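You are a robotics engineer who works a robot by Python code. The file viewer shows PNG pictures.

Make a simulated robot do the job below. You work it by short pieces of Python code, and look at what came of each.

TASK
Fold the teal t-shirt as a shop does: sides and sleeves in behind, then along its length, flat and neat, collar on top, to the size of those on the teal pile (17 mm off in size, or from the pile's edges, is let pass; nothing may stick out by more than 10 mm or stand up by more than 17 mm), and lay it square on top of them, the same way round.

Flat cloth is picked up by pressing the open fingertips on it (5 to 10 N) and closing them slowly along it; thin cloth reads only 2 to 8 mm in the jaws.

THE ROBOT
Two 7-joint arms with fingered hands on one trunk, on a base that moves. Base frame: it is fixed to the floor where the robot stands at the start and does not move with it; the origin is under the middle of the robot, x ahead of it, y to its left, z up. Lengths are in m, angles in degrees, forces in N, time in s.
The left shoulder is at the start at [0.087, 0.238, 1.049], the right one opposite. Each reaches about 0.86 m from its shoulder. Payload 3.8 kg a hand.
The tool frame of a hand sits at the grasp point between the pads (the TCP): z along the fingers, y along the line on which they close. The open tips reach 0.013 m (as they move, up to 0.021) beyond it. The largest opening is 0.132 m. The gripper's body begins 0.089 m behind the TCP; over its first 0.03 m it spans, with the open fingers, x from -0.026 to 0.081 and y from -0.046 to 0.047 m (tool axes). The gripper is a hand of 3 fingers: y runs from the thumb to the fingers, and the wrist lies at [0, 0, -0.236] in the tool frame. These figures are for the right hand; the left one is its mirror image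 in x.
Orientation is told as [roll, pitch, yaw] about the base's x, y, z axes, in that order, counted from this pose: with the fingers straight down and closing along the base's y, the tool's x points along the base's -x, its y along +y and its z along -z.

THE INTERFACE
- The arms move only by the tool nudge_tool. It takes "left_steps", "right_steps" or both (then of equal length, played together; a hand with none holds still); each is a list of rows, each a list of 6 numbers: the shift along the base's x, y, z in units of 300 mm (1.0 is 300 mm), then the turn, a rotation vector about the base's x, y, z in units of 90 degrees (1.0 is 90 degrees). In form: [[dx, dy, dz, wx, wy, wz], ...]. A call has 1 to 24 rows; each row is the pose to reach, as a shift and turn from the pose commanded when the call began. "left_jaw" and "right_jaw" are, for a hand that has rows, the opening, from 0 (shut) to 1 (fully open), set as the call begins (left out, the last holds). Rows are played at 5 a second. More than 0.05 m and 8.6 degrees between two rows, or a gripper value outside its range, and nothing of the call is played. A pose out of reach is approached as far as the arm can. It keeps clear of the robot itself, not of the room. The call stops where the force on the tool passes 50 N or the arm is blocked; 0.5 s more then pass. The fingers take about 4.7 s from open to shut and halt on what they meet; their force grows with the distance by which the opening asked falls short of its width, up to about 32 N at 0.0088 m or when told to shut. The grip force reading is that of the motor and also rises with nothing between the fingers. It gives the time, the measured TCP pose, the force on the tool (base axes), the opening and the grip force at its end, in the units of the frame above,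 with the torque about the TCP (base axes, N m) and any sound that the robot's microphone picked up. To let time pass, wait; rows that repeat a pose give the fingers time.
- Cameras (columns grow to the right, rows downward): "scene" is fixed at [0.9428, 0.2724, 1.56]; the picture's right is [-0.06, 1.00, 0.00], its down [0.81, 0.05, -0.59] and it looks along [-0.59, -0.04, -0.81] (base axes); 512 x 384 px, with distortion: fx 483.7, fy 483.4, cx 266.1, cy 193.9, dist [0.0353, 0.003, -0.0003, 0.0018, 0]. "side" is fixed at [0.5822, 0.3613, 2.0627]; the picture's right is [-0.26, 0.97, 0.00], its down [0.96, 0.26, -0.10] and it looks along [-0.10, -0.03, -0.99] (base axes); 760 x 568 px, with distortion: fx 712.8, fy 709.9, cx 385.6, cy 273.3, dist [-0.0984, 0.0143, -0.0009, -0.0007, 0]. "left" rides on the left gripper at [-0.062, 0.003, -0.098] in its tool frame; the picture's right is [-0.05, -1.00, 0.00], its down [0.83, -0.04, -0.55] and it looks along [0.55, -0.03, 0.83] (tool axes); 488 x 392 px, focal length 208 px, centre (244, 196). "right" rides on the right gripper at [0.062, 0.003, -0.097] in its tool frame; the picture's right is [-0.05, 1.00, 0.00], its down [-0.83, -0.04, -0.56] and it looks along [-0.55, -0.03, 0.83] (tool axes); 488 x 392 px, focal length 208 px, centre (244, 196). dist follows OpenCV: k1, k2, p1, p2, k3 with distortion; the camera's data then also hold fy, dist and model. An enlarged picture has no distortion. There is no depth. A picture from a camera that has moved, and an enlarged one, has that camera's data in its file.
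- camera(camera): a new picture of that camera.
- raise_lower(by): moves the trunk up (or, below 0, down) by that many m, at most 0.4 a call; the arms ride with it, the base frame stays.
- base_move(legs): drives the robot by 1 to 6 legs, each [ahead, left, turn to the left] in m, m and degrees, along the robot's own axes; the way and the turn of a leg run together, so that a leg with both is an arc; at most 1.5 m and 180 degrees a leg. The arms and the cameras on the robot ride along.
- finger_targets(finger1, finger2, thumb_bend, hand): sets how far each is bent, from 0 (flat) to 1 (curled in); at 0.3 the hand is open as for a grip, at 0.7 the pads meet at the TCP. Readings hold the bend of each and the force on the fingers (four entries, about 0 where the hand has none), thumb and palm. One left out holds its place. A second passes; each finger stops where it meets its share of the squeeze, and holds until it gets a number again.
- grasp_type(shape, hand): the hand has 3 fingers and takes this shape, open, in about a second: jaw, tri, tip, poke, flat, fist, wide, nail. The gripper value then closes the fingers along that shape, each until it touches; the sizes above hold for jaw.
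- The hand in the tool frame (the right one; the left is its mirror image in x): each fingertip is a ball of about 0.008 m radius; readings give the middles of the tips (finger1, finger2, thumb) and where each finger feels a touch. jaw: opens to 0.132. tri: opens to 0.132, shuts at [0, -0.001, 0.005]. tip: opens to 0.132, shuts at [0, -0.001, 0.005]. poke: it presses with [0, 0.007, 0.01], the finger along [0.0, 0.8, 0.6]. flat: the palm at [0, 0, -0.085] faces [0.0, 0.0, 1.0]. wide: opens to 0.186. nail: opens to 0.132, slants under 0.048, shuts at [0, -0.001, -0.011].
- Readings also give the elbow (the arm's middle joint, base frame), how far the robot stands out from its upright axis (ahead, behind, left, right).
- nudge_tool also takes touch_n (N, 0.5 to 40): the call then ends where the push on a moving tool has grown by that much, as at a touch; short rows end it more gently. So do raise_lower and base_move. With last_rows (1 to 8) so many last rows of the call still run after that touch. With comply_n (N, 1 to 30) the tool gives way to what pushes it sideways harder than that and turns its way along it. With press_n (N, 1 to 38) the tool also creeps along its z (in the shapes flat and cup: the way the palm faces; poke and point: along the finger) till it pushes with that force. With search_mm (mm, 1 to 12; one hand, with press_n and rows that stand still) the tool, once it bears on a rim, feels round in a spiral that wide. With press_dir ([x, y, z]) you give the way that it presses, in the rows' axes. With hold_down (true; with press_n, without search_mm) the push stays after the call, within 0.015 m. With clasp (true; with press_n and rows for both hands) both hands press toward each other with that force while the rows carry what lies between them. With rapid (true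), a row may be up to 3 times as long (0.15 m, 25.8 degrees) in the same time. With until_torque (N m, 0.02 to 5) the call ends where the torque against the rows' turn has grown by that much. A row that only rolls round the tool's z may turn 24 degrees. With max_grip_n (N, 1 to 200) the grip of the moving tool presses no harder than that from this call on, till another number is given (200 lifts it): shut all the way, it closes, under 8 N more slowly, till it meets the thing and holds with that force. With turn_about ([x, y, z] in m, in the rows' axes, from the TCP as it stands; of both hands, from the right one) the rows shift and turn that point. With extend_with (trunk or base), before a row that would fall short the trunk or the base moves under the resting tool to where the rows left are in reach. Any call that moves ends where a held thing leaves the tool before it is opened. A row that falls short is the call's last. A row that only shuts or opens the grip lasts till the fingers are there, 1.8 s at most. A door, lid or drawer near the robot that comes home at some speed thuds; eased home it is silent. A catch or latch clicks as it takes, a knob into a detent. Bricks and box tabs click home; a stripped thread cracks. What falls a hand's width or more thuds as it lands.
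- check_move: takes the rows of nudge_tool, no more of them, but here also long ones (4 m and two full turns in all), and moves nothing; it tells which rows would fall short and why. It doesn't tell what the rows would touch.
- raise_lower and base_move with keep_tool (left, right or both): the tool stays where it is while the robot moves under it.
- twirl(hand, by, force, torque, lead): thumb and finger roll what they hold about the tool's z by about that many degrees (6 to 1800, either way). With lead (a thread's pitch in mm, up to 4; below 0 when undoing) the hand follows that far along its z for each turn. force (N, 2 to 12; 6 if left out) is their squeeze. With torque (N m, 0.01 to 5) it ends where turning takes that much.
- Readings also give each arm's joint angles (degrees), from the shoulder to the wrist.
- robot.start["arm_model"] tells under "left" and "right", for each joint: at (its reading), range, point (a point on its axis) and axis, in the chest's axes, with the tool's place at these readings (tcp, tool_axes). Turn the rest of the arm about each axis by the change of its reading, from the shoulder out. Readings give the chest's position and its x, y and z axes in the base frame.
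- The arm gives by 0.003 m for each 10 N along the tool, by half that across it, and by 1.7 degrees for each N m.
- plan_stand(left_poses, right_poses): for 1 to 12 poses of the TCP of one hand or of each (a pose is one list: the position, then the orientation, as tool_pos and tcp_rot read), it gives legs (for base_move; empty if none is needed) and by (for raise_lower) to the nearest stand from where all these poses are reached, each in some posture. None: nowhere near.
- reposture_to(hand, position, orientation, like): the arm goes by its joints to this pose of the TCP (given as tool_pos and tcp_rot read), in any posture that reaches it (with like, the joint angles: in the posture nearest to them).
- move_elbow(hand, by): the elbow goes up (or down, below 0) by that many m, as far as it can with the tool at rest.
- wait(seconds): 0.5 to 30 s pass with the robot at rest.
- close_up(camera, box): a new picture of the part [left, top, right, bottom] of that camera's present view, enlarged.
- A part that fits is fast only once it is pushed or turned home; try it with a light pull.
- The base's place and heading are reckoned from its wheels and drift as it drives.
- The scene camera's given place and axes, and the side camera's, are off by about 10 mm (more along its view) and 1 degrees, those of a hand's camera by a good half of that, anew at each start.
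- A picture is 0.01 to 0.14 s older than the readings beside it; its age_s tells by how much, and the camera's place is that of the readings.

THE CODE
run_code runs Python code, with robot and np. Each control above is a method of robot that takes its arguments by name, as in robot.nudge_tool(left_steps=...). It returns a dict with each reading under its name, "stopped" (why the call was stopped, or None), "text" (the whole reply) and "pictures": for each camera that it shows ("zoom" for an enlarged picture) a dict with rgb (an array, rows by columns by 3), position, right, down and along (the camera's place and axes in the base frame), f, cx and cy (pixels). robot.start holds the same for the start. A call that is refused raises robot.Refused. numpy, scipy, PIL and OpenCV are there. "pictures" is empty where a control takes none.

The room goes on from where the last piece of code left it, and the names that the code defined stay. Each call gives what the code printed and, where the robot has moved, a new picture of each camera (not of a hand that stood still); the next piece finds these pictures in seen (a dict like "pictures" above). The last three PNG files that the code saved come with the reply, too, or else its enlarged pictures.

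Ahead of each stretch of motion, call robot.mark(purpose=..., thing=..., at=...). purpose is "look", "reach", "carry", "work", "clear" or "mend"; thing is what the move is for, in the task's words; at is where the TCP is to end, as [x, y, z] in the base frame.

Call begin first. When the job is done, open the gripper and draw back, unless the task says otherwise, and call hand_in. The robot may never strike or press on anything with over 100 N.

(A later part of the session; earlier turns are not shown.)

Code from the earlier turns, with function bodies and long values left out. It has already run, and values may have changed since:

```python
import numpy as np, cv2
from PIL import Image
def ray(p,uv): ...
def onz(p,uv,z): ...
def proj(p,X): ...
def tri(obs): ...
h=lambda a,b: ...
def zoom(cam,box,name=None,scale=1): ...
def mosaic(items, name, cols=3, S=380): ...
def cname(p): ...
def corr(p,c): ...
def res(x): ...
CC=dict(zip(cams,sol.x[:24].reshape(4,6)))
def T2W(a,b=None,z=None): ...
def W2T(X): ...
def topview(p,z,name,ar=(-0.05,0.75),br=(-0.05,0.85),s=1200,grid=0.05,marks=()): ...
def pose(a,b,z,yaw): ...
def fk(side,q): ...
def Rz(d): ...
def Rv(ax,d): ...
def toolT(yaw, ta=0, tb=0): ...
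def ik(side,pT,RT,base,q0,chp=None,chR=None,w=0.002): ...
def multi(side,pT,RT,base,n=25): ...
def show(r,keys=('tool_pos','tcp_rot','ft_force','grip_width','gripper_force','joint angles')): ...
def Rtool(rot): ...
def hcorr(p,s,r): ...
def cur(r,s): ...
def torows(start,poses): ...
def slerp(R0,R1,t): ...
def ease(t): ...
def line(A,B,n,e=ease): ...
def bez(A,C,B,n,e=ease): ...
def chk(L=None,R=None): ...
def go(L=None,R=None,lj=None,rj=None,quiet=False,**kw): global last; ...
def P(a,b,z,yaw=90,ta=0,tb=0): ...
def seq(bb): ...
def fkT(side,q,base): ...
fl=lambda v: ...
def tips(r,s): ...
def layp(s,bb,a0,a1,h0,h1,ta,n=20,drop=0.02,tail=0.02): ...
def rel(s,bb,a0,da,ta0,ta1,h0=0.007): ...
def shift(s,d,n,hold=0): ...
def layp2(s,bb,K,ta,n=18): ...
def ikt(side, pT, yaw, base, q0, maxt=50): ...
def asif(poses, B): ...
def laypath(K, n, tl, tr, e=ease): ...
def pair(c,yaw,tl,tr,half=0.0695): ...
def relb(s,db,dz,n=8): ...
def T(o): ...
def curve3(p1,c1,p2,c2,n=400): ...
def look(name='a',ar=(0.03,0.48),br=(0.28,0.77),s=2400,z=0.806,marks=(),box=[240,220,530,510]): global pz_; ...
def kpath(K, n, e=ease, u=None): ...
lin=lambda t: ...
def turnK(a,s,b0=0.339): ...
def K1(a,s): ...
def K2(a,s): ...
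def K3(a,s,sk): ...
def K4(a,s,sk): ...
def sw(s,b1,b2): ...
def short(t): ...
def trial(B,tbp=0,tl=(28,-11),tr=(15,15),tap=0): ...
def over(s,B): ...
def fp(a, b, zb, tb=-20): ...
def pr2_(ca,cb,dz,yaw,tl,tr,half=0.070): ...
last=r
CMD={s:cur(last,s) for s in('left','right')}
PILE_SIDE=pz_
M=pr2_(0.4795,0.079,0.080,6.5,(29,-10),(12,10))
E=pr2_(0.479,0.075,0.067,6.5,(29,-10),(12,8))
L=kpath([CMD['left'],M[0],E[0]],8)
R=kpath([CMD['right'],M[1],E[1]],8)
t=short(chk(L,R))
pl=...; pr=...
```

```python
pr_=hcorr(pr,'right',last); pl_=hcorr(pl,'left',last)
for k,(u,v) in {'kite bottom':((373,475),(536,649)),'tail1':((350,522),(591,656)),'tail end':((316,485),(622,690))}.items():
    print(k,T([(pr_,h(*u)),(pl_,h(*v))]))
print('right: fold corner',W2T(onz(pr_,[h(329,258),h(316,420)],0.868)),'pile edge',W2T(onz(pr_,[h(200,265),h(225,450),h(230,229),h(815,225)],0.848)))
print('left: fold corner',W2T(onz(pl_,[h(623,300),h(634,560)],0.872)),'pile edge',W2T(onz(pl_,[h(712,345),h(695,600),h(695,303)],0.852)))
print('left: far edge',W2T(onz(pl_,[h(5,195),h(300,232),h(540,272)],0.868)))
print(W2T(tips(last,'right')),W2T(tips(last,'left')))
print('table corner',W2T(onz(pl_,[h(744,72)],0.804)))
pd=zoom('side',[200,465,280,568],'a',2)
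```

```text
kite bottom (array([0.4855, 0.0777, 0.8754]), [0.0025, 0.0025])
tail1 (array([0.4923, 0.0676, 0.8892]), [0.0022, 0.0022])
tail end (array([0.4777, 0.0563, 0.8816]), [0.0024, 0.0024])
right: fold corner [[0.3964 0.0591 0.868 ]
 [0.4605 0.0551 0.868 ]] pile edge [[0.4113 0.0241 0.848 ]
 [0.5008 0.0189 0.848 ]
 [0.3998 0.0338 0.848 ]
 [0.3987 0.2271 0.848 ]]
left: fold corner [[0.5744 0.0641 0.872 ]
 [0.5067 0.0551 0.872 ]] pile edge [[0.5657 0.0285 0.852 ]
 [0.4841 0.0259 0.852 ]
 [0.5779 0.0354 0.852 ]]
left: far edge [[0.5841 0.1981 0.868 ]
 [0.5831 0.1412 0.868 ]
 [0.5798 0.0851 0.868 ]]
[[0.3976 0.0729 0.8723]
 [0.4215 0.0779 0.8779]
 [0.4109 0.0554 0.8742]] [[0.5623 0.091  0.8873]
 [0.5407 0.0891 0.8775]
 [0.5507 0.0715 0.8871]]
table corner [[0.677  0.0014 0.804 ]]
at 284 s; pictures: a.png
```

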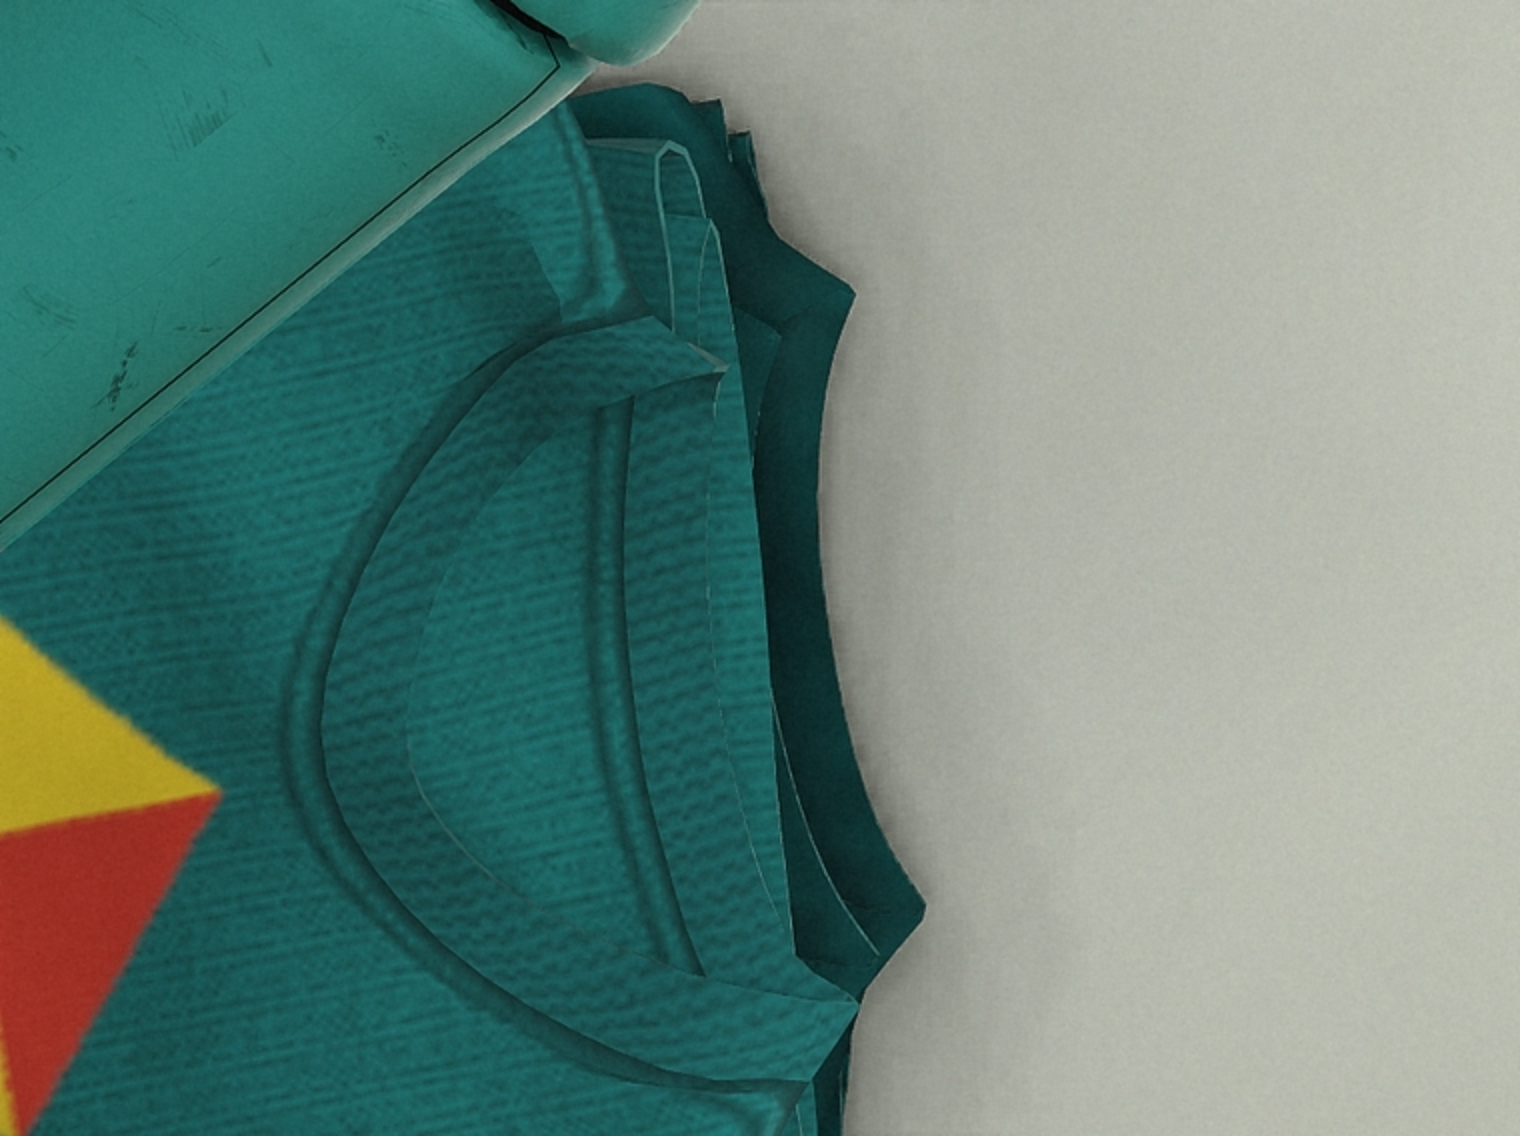

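```python
def repose(p,s,pos,rot):
    R0=Rtool(last[s+'_tcp_rot']); R1=Rtool(rot); D=R1@R0.T; q=dict(p)
    q['position']=T2W(np.array(pos))+D@(np.array(p['position'])-np.array(last[s+'_tool_pos']))
    for k in('right','down','along'): q[k]=D@np.array(p[k])
    return q
rA=repose(hcorr(zoom('right',[60,30,488,370]),'right',last),'right',[0.4203,0.1348,0.9022],[16.1,-13.0,22.7])
rB=repose(hcorr(zoom('right',[40,30,468,370]),'right',last),'right',[0.4149,0.0904,0.8969],[12.2,-11.8,29.5])
rC=pr_
for k,o in {'top shoulder':[(598,155),(765,210),(815,225)],'low shoulder':[(578,113),(730,168),(768,170)],'low fold':[(52,180),(262,178),(267,180)]}.items():
    print(k,T([(p,h(*u)) for p,u in zip((rA,rB,rC),o)]))
    print([W2T(onz(p,[h(*u)],0.85 if 'top' in k else 0.812))[0] for p,u in zip((rA,rB,rC),o)])
print('top fold',[W2T(onz(p,[h(*u)],0.853))[0] for p,u in zip((rB,rC),[(190,235),(203,245)])])
lA=repose(pl_,'left',[0.5597,0.1349,0.907],[-9.0,-27.9,23.0]); lB=repose(pl_,'left',[0.5535,0.1062,0.901],[-9.9,-28.7,29.2])
for z in(0.845,0.855,0.865): print(z,[W2T(onz(p,[h(*u)],z))[0] for p,u in zip((lA,lB,pl_),[(821,340),(750,340),(709,320)])])
print('table',[W2T(onz(p,[h(*u)],0.803))[0] for p,u in zip((lA,lB,pl_),[(808,95),(775,105),(744,72)])])
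```

```text
top shoulder (array([0.3952, 0.2189, 0.8538]), [0.0001, 0.0003, 0.0002])
[array([0.397 , 0.2219, 0.85  ]), array([0.3966, 0.223 , 0.85  ]), array([0.3976, 0.2243, 0.85  ])]
low shoulder (array([0.3963, 0.2379, 0.809 ]), [0.0004, 0.0006, 0.0002])
[array([0.3957, 0.2361, 0.812 ]), array([0.3948, 0.2344, 0.812 ]), array([0.3952, 0.2349, 0.812 ])]
low fold (array([0.404, 0.043, 0.806]), [0.0016, 0.0005, 0.0011])
[array([0.4003, 0.0459, 0.812 ]), array([0.4021, 0.0434, 0.812 ]), array([0.4025, 0.0431, 0.812 ])]
top fold [array([0.4024, 0.0269, 0.853 ]), array([0.4016, 0.0269, 0.853 ])]
0.845 [array([0.5705, 0.0221, 0.845 ]), array([0.5739, 0.0262, 0.845 ]), array([0.5739, 0.0268, 0.845 ])]
0.855 [array([0.5707, 0.0298, 0.855 ]), array([0.5734, 0.0323, 0.855 ]), array([0.573 , 0.0318, 0.855 ])]
0.865 [array([0.571 , 0.0375, 0.865 ]), array([0.5729, 0.0384, 0.865 ]), array([0.572 , 0.0368, 0.865 ])]
table [array([0.6789, 0.0006, 0.803 ]), array([0.6789, 0.0004, 0.803 ]), array([0.6776, 0.0008, 0.803 ])]
at 284 s; pictures: 574_zoom.png, 575_zoom.png
```

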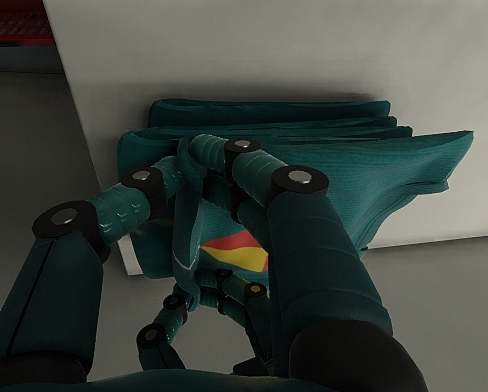

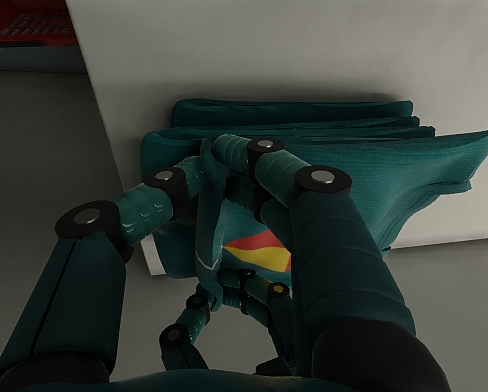

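```python
now=corr(zoom('side',[95,440,275,568]),CC['side'])
A=topview(PILE_SIDE,0.85,None,ar=(0.37,0.57),br=(0.19,0.30),s=4500,grid=0); B=topview(now,0.85,None,ar=(0.37,0.57),br=(0.19,0.30),s=4500,grid=0)
im=np.hstack([A,B]); im=np.clip(im.astype(float)*1.7,0,255).astype('u1').copy()
for off in(0,A.shape[1]):
    for b in np.arange(0.20,0.30,0.01):
        x=off+int(round((b-0.19)*4500)); cv2.line(im,(x,0),(x,18),(255,0,0),1); cv2.putText(im,f'{b:.2f}'[2:],(x+2,30),0,0.45,(255,0,0),1)
Image.fromarray(im).save('a.png')
topview(now,0.85,'b',ar=(0.36,0.56),br=(0.0,0.16),s=4500,grid=0.02)
```

```text
at 284 s; pictures: a.png, b.png
```

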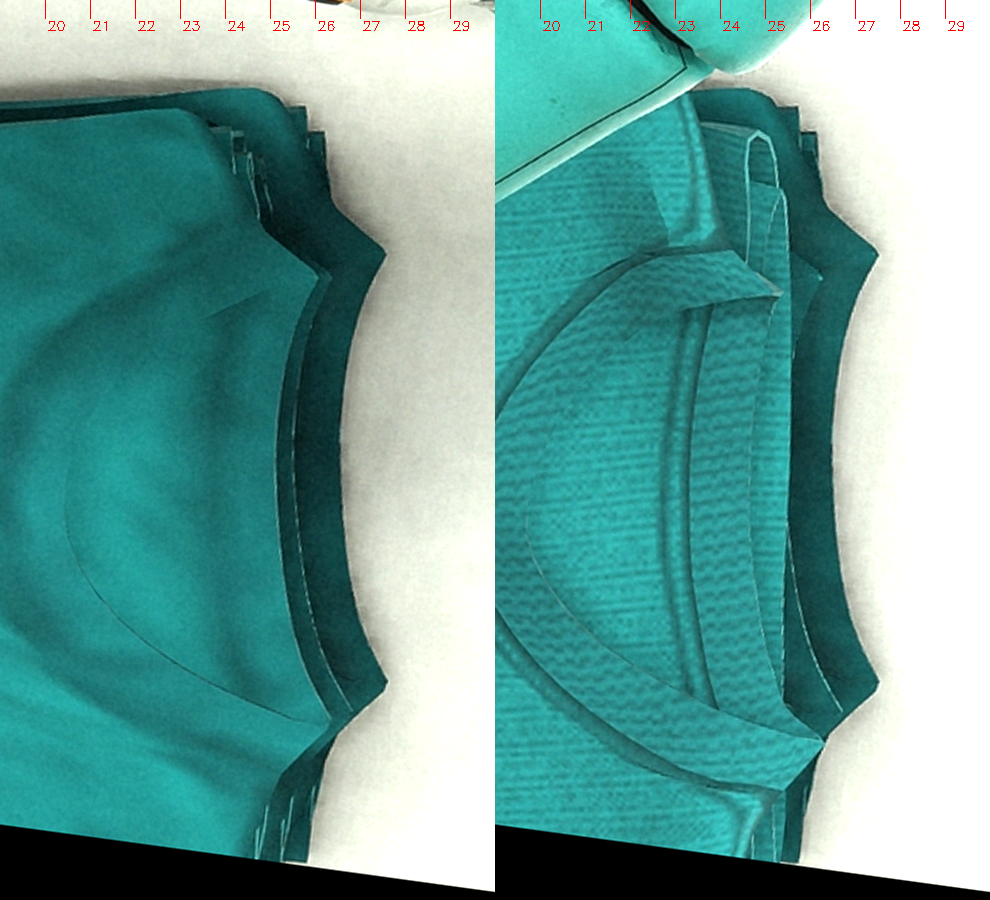

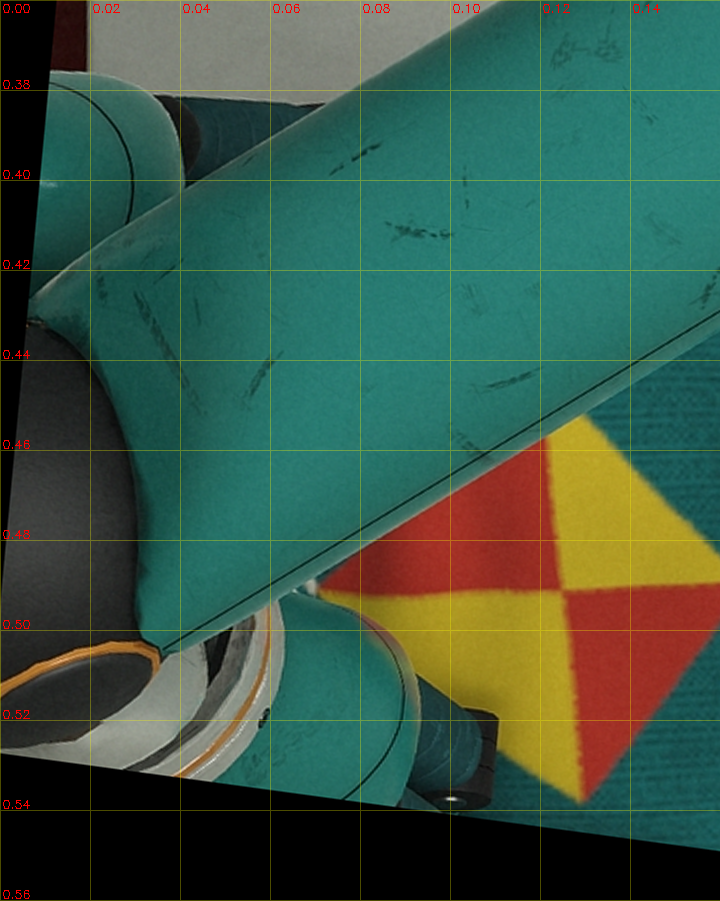

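```python
cl,cr=CMD['left'],CMD['right']
KL=[cl,(np.array([0.549,0.082,0.896]),cl[1]),(np.array([0.5495,0.064,0.897]),cl[1]),(np.array([0.5495,0.060,0.893]),cl[1])]
KR=[cr,(np.array([0.4095,0.066,0.888]),cr[1]),(np.array([0.410,0.051,0.889]),cr[1]),(np.array([0.410,0.048,0.884]),cr[1])]
L=kpath(KL,9); R=kpath(KR,9)
t=short(chk(L,R)); print(t)
if t=='ok':
    robot.mark(purpose='carry',thing='folded teal t-shirt',at=fl(T2W(R[-1][0])))
    go(L,R)
    pl=zoom('left',[0,30,400,370],'a',2); pr=zoom('right',[80,50,488,370],'b',2); look('c',ar=(0.34,0.60),br=(0.0,0.38),s=2700,z=0.875,box=[95,420,305,568])
```

```text
ok
t 286.4 stopped: None
  left T [0.5492 0.0612 0.8929] tcp_rot=[-10.1, -29.0, 29.2] ft_force=[0.1, -1.8, -0.5] grip_width=0.0015 gripper_force=14.0 joint angles=[122.3, 19.8, -75.6, 39.0, -108.8, 69.9, -26.9]
  right T [0.4106 0.0483 0.8839] tcp_rot=[8.2, -11.9, 29.5] ft_force=[0.7, 0.0, 1.0] grip_width=0.0 gripper_force=14.4 joint angles=[111.5, 49.5, -65.5, 80.5, 89.2, -83.2, -52.0]
at 286 s; pictures: scene, right, left, side, a.png, b.png, c.png
```

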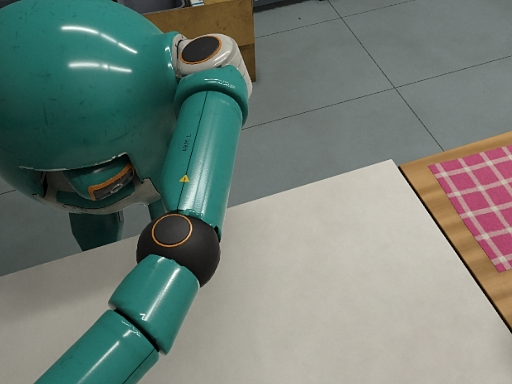

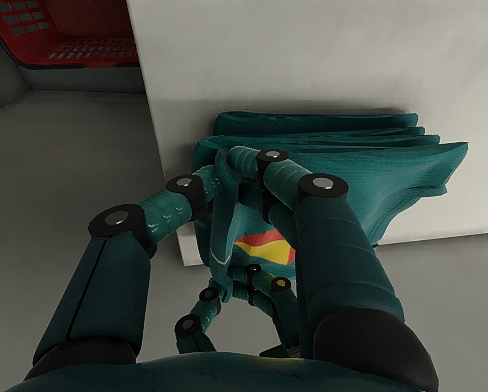

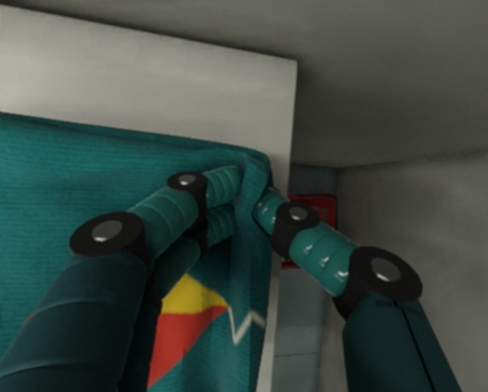

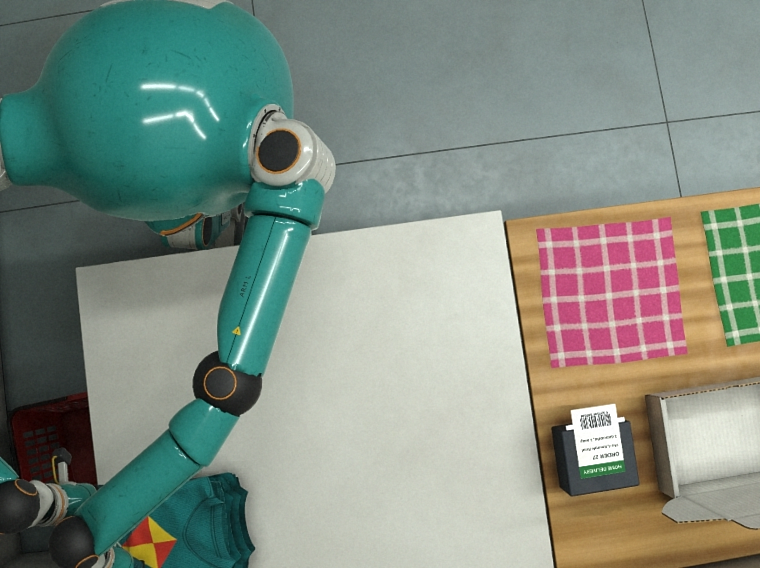

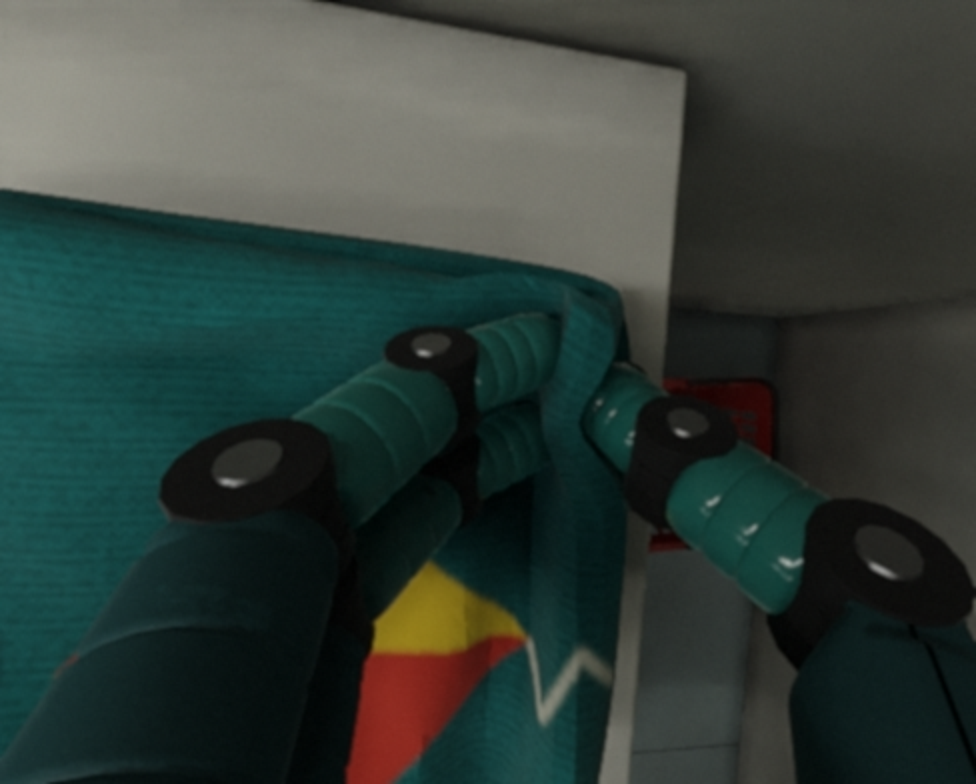

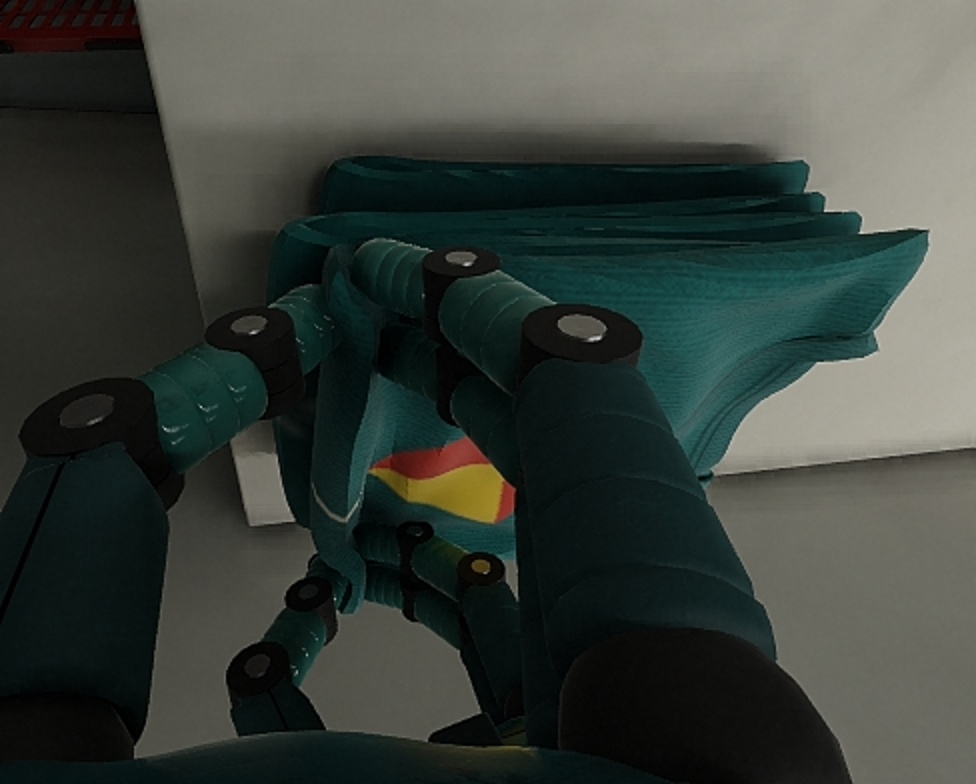

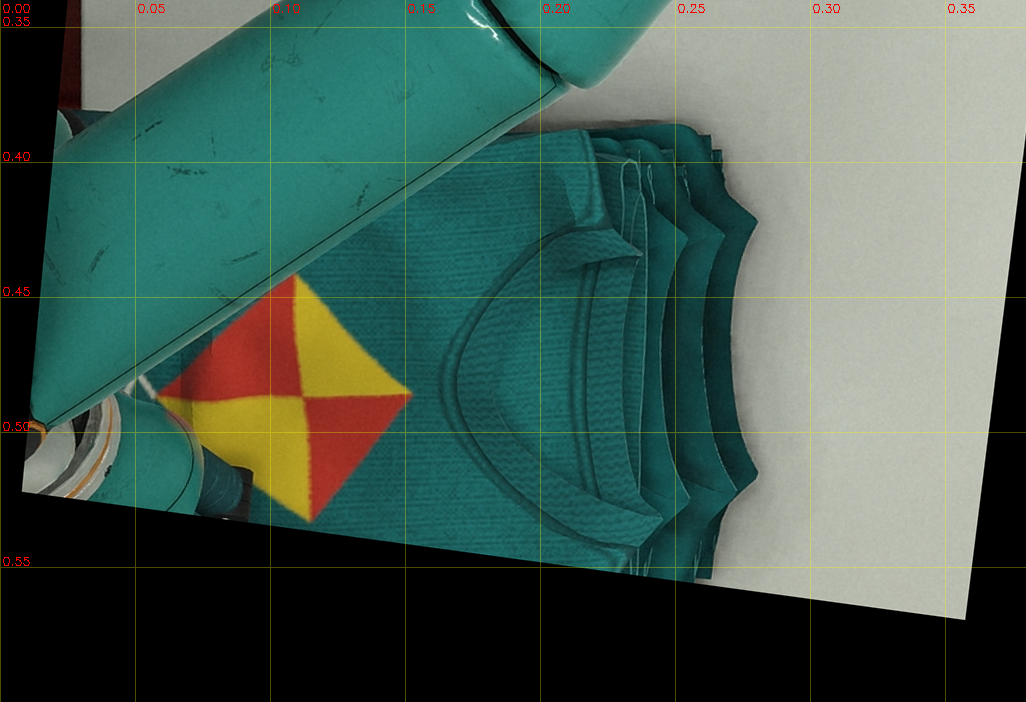

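```python
ey=np.array([-0.113,0.994,0])
robot.mark(purpose='clear',thing='folded teal t-shirt',at=fl(T2W(CMD['right'][0]+[0,0.011,0.04])))
go([CMD['left']]+shift('left',0.010*ey+[0,0,-0.001],4,1),[CMD['right']]+shift('right',0.011*ey,4,1),lj=0.17,rj=0.17)
pl0=zoom('left',[0,30,400,370]); pr0=zoom('right',[80,50,488,370])
go(shift('left',[0,0,0.04],7),shift('right',[0,0,0.04],7),lj=0.25,rj=0.25)
pl=zoom('left',[0,30,400,370],'a',2); pr=zoom('right',[80,50,488,370],'b',2); look('c',ar=(0.34,0.60),br=(0.0,0.38),s=2700,z=0.875,box=[95,420,305,568])
```

```text
t 288.7 stopped: None
  left T [0.548  0.0707 0.8919] tcp_rot=[-10.1, -29.0, 29.2] ft_force=[0.4, -1.9, -0.9] grip_width=0.0163 gripper_force=0.3 joint angles=[121.6, 22.6, -75.9, 43.7, -109.2, 70.4, -25.0]
  right T [0.409  0.0584 0.8841] tcp_rot=[8.2, -11.9, 29.5] ft_force=[0.5, -0.6, 0.5] grip_width=0.016 gripper_force=0.9 joint angles=[111.8, 48.5, -65.6, 80.8, 88.8, -83.3, -50.7]
t 290.6 stopped: None
  left T [0.5487 0.0711 0.9322] tcp_rot=[-10.1, -29.0, 29.2] ft_force=[0.5, -1.5, -1.4] grip_width=0.0334 gripper_force=0.1 joint angles=[125.3, 22.8, -74.5, 41.7, -107.3, 73.4, -27.6]
  right T [0.4097 0.0592 0.9236] tcp_rot=[8.2, -12.0, 29.5] ft_force=[0.3, -0.3, 0.4] grip_width=0.0334 gripper_force=0.0 joint angles=[116.2, 48.8, -65.2, 79.0, 91.8, -86.5, -51.2]
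at 291 s; pictures: scene, right, left, side, a.png, b.png, c.png
```

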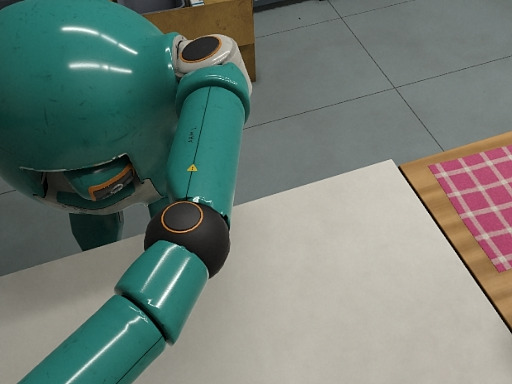

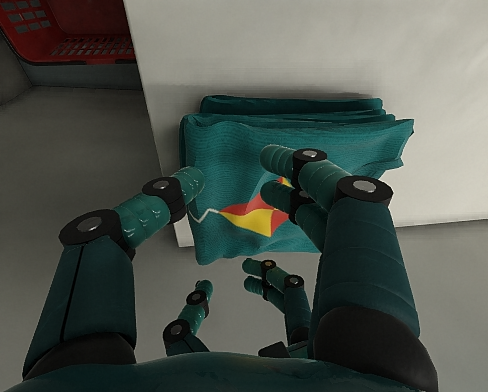

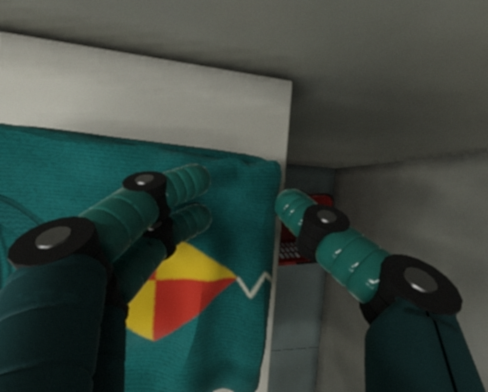

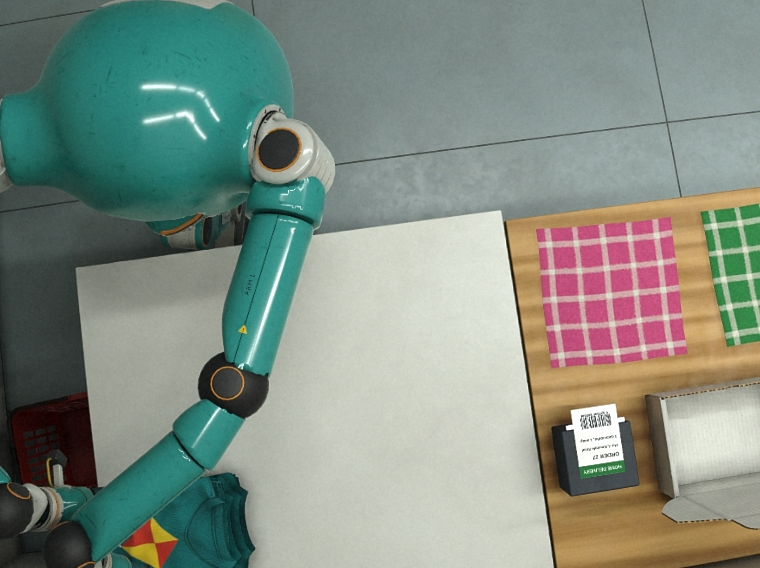

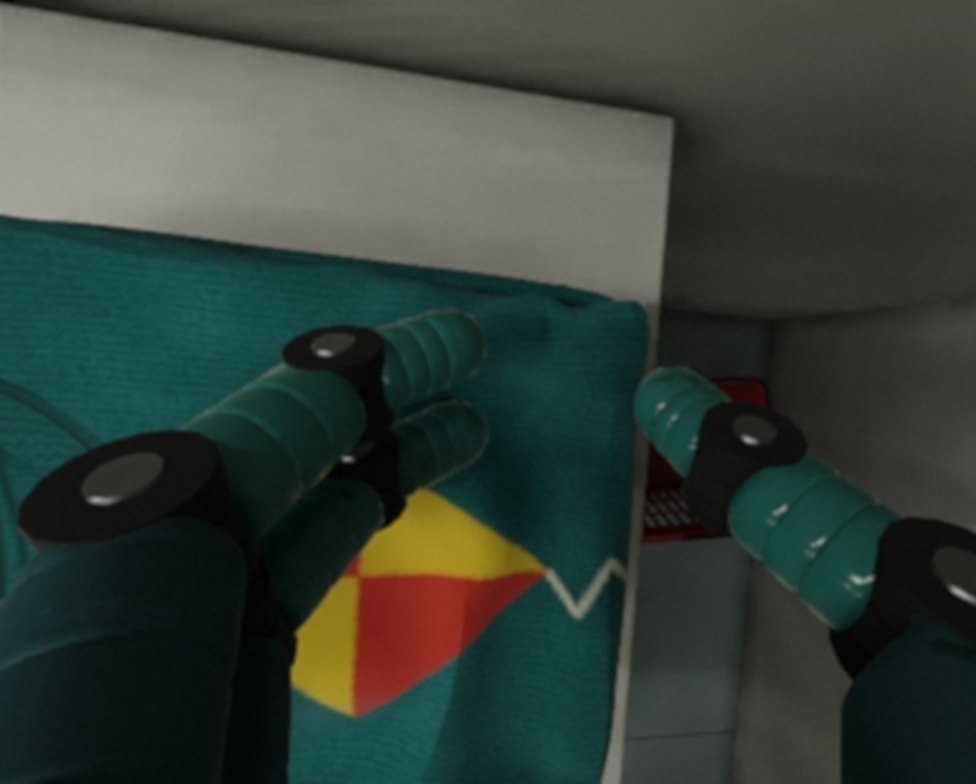

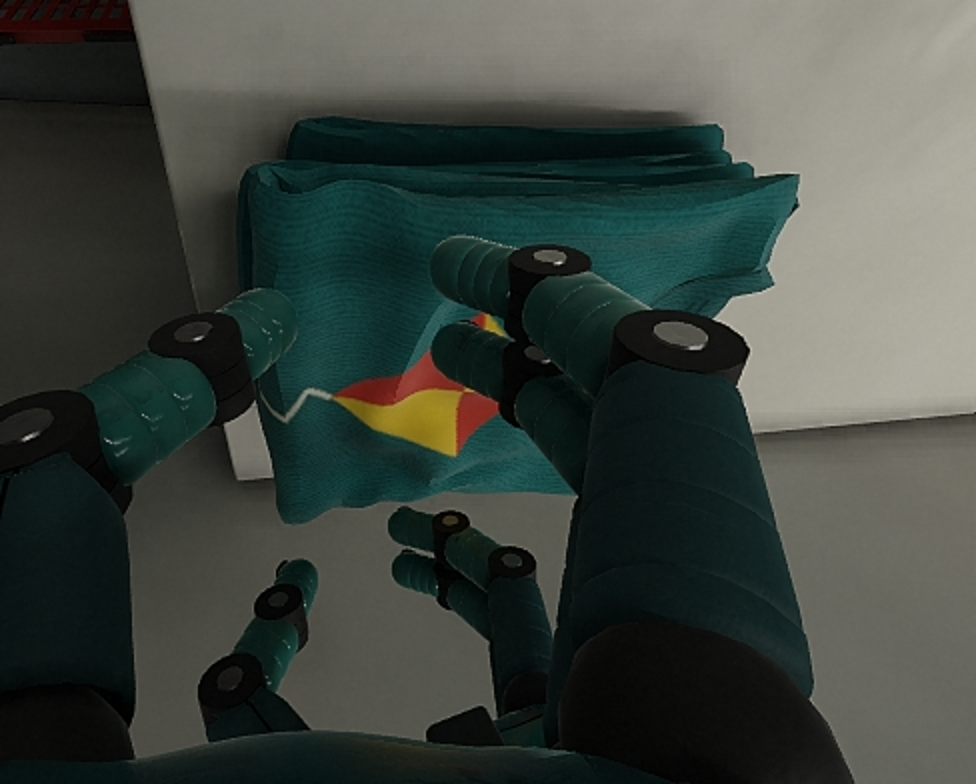

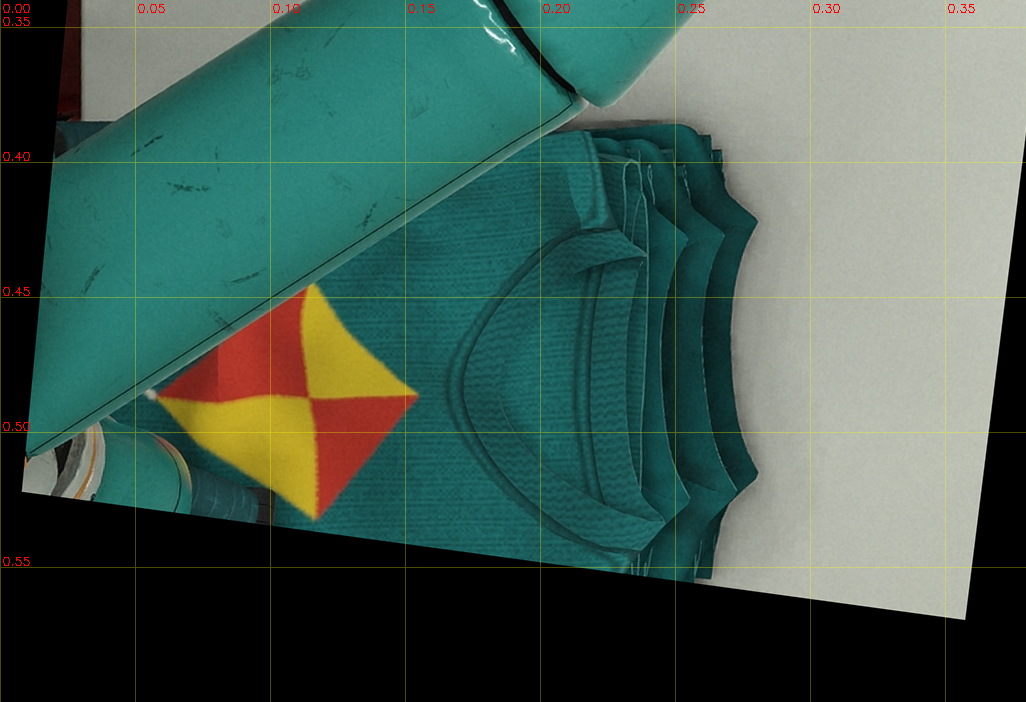

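```python
CMD={s:cur(last,s) for s in('left','right')}
def tipat(s,i,a,b,z,yaw,ta,tb):
    R_=toolT(yaw,ta,tb); return (np.array([a,b,z])-R_@np.array(last[s+'_fingertips'][i]),R_)
print(last['left_fingertips'],last['right_fingertips'])
BL=tipat('left',1,0.562,0.213,0.915,0,22,-14); BR=tipat('right',2,0.409,0.203,0.910,0,10,14)
L=bez(CMD['left'],[0.56,0.15,0.945],BL,10); R=bez(CMD['right'],[0.41,0.17,0.935],BR,10)
dn=lambda B,db,dz:(B[0]+[0,db,dz],B[1])
t=short(chk(L+[dn(BL,0,-0.035),dn(BL,0.025,-0.035)],R+[dn(BR,0,-0.035),dn(BR,0.025,-0.035)])); print(t)
if t=='ok':
    robot.mark(purpose='reach',thing='shoulders of the folded teal t-shirt',at=fl(T2W(BR[0])))
    go(L,R); print(W2T(tips(last,'right')),W2T(tips(last,'left')))
    pl=zoom('left',[90,50,488,392],'a',2); pr=zoom('right',[0,50,400,370],'b',2); look('c',ar=(0.34,0.60),br=(0.0,0.38),s=2700,z=0.875,box=[95,420,305,568])
```

```text
[[-0.0117, 0.0242, 0.0051], [0.0123, 0.0244, 0.0054], [-0.0011, -0.0248, 0.0042]] [[0.0121, 0.0237, 0.0055], [-0.0126, 0.0238, 0.0061], [0.0002, -0.0246, 0.0039]]
ok
t 293.0 stopped: None
  left T [0.5687 0.1909 0.9295] tcp_rot=[-13.8, -22.1, 23.1] ft_force=[0.5, -0.7, -1.4] grip_width=0.0334 gripper_force=0.1 joint angles=[118.2, 42.5, -68.3, 54.0, -97.1, 74.1, -43.8]
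  right T [0.4071 0.2256 0.9198] tcp_rot=[13.6, -10.2, 23.0] ft_force=[0.2, -0.4, 0.3] grip_width=0.0334 gripper_force=0.0 joint angles=[121.1, 28.0, -66.0, 67.7, 89.6, -83.4, -35.3]
[[0.3951 0.2499 0.9179]
 [0.4195 0.2502 0.9217]
 [0.4087 0.2026 0.9103]] [[0.5835 0.2132 0.924 ]
 [0.5614 0.2132 0.9146]
 [0.5692 0.1658 0.9316]]
at 293 s; pictures: scene, right, left, side, a.png, b.png, c.png
```

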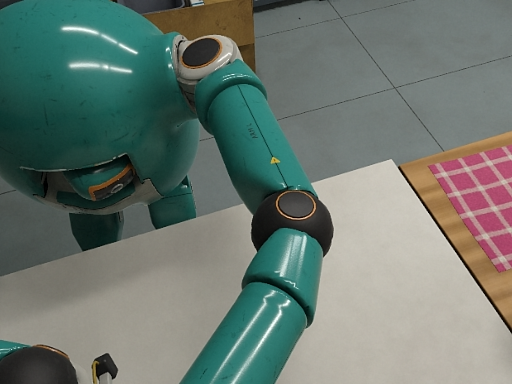

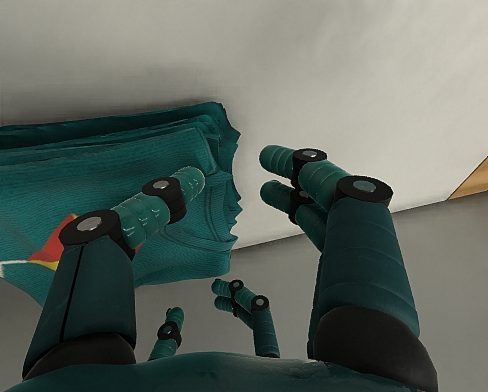

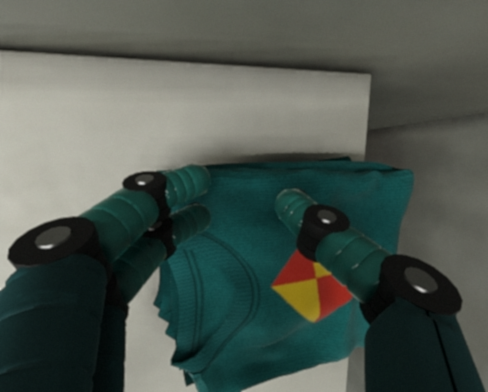

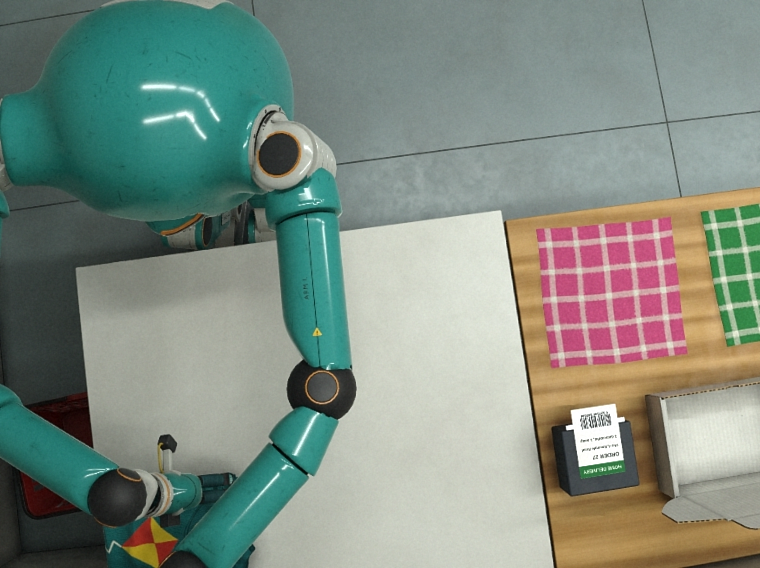

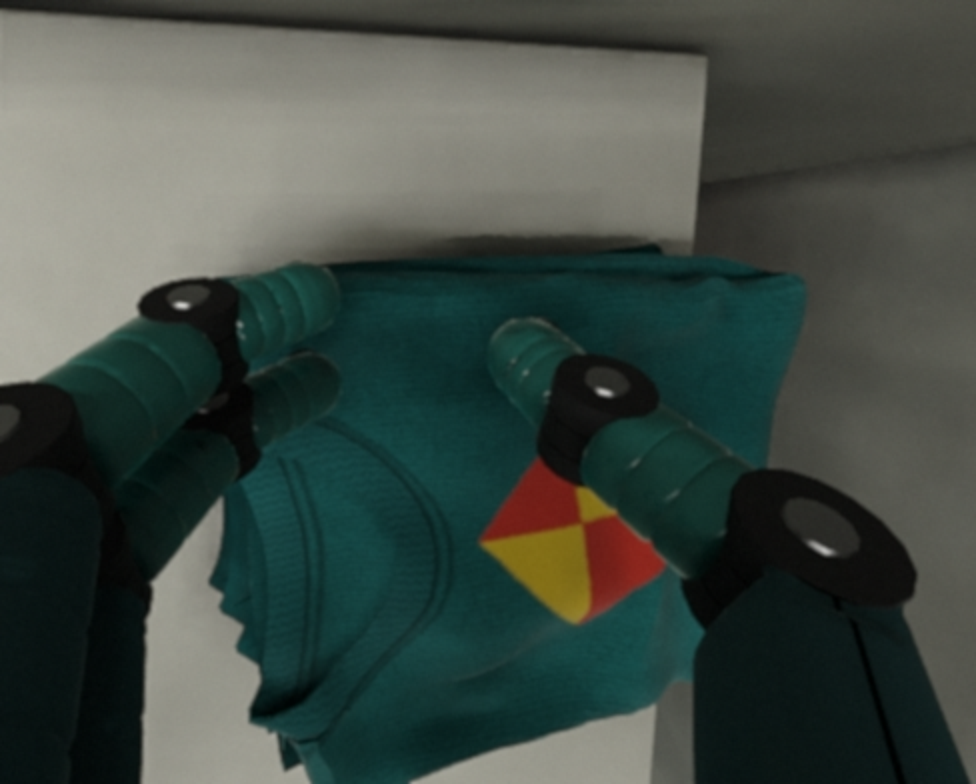

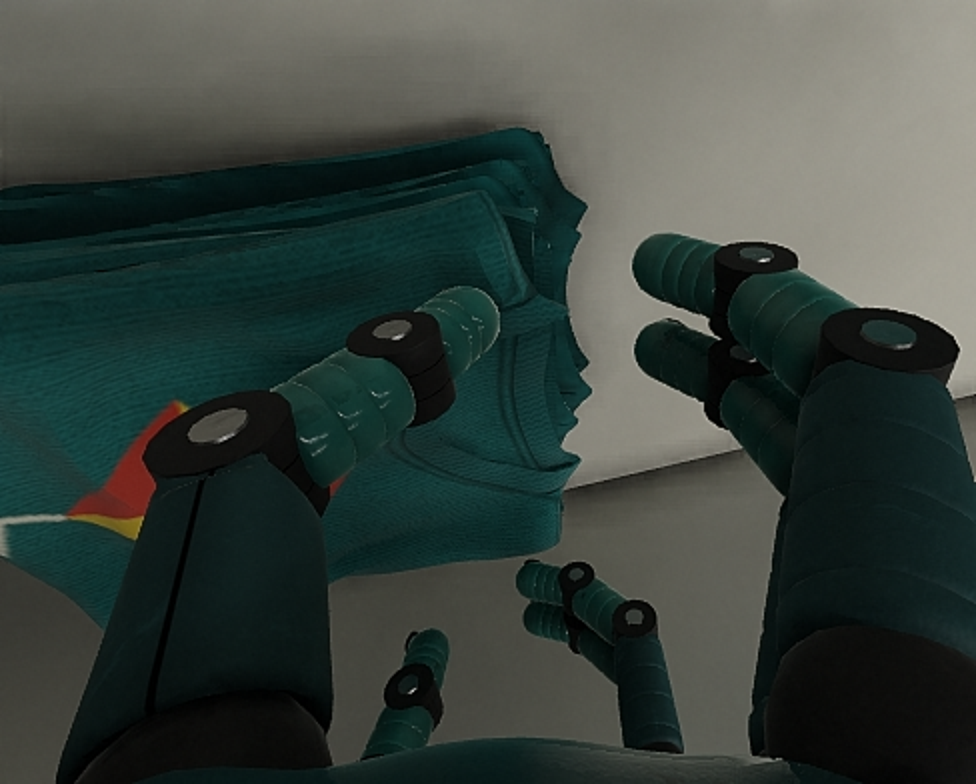

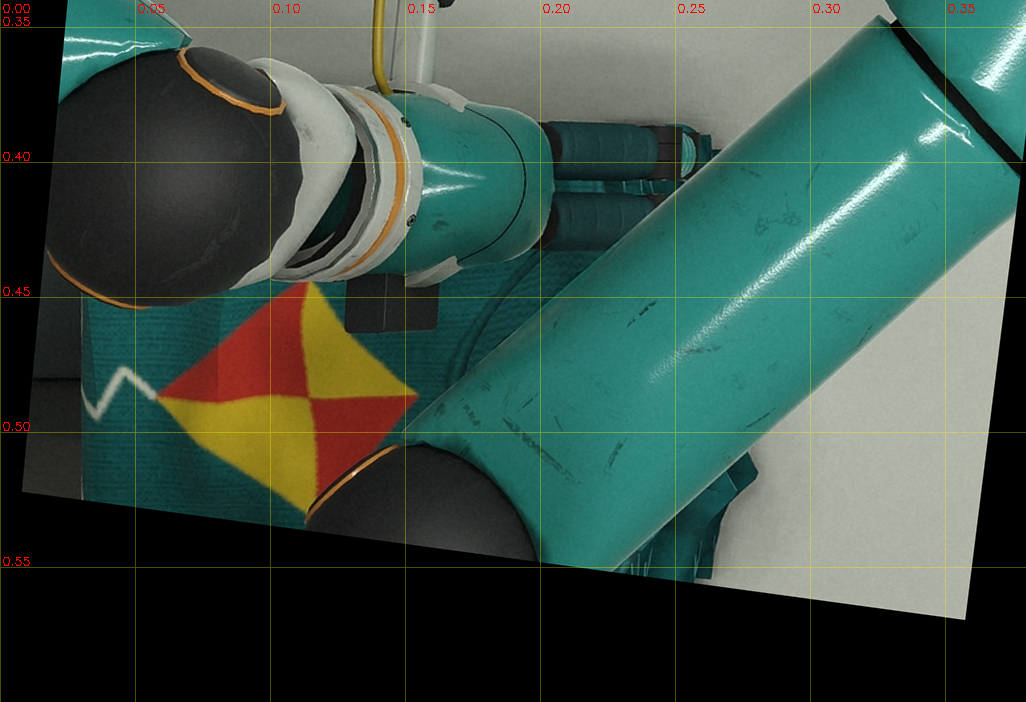

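```python
BL=tipat('left',1,0.562,0.207,0.881,0,22,-14); BR=tipat('right',2,0.409,0.195,0.8745,0,10,14)
robot.mark(purpose='work',thing='top half of the folded teal t-shirt',at=fl(T2W(BR[0]+[0,0.022,0])))
go(line(CMD['left'],BL,6),line(CMD['right'],BR,6))
fz=last['left_ft_force'][2],last['right_ft_force'][2]
pr0=zoom('right',[0,50,400,370],'c',2)
if max(fz)<5:
    go(shift('left',[0,0.019,0],7),shift('right',[0.001,0.023,0],7))
pl=zoom('left',[90,50,488,392],'a',2); pr=zoom('right',[0,50,400,370],'b',2)
```

```text
t 294.6 stopped: None
  left T [0.5685 0.1844 0.8955] tcp_rot=[-13.7, -22.2, 23.1] ft_force=[0.6, -0.1, -0.9] grip_width=0.0334 gripper_force=0.1 joint angles=[115.5, 41.4, -69.2, 54.9, -98.6, 71.1, -42.3]
  right T [0.4069 0.2178 0.8849] tcp_rot=[13.7, -9.9, 22.7] ft_force=[0.1, -0.6, 2.0] grip_width=0.0334 gripper_force=0.1 joint angles=[117.3, 28.8, -66.8, 70.0, 87.5, -81.0, -34.8]
t 297.1 stopped: None
  left T [0.5682 0.2033 0.8954] tcp_rot=[-13.7, -22.2, 23.1] ft_force=[0.4, -0.9, -1.2] grip_width=0.0334 gripper_force=0.1 joint angles=[114.5, 44.5, -68.9, 57.9, -98.3, 71.1, -42.5]
  right T [0.4076 0.2416 0.8848] tcp_rot=[13.7, -9.9, 22.7] ft_force=[0.6, -0.7, 1.0] grip_width=0.0334 gripper_force=0.1 joint angles=[119.1, 25.3, -68.3, 66.6, 88.1, -80.0, -34.3]
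at 297 s; pictures: scene, right, left, side, c.png, a.png, b.png
```

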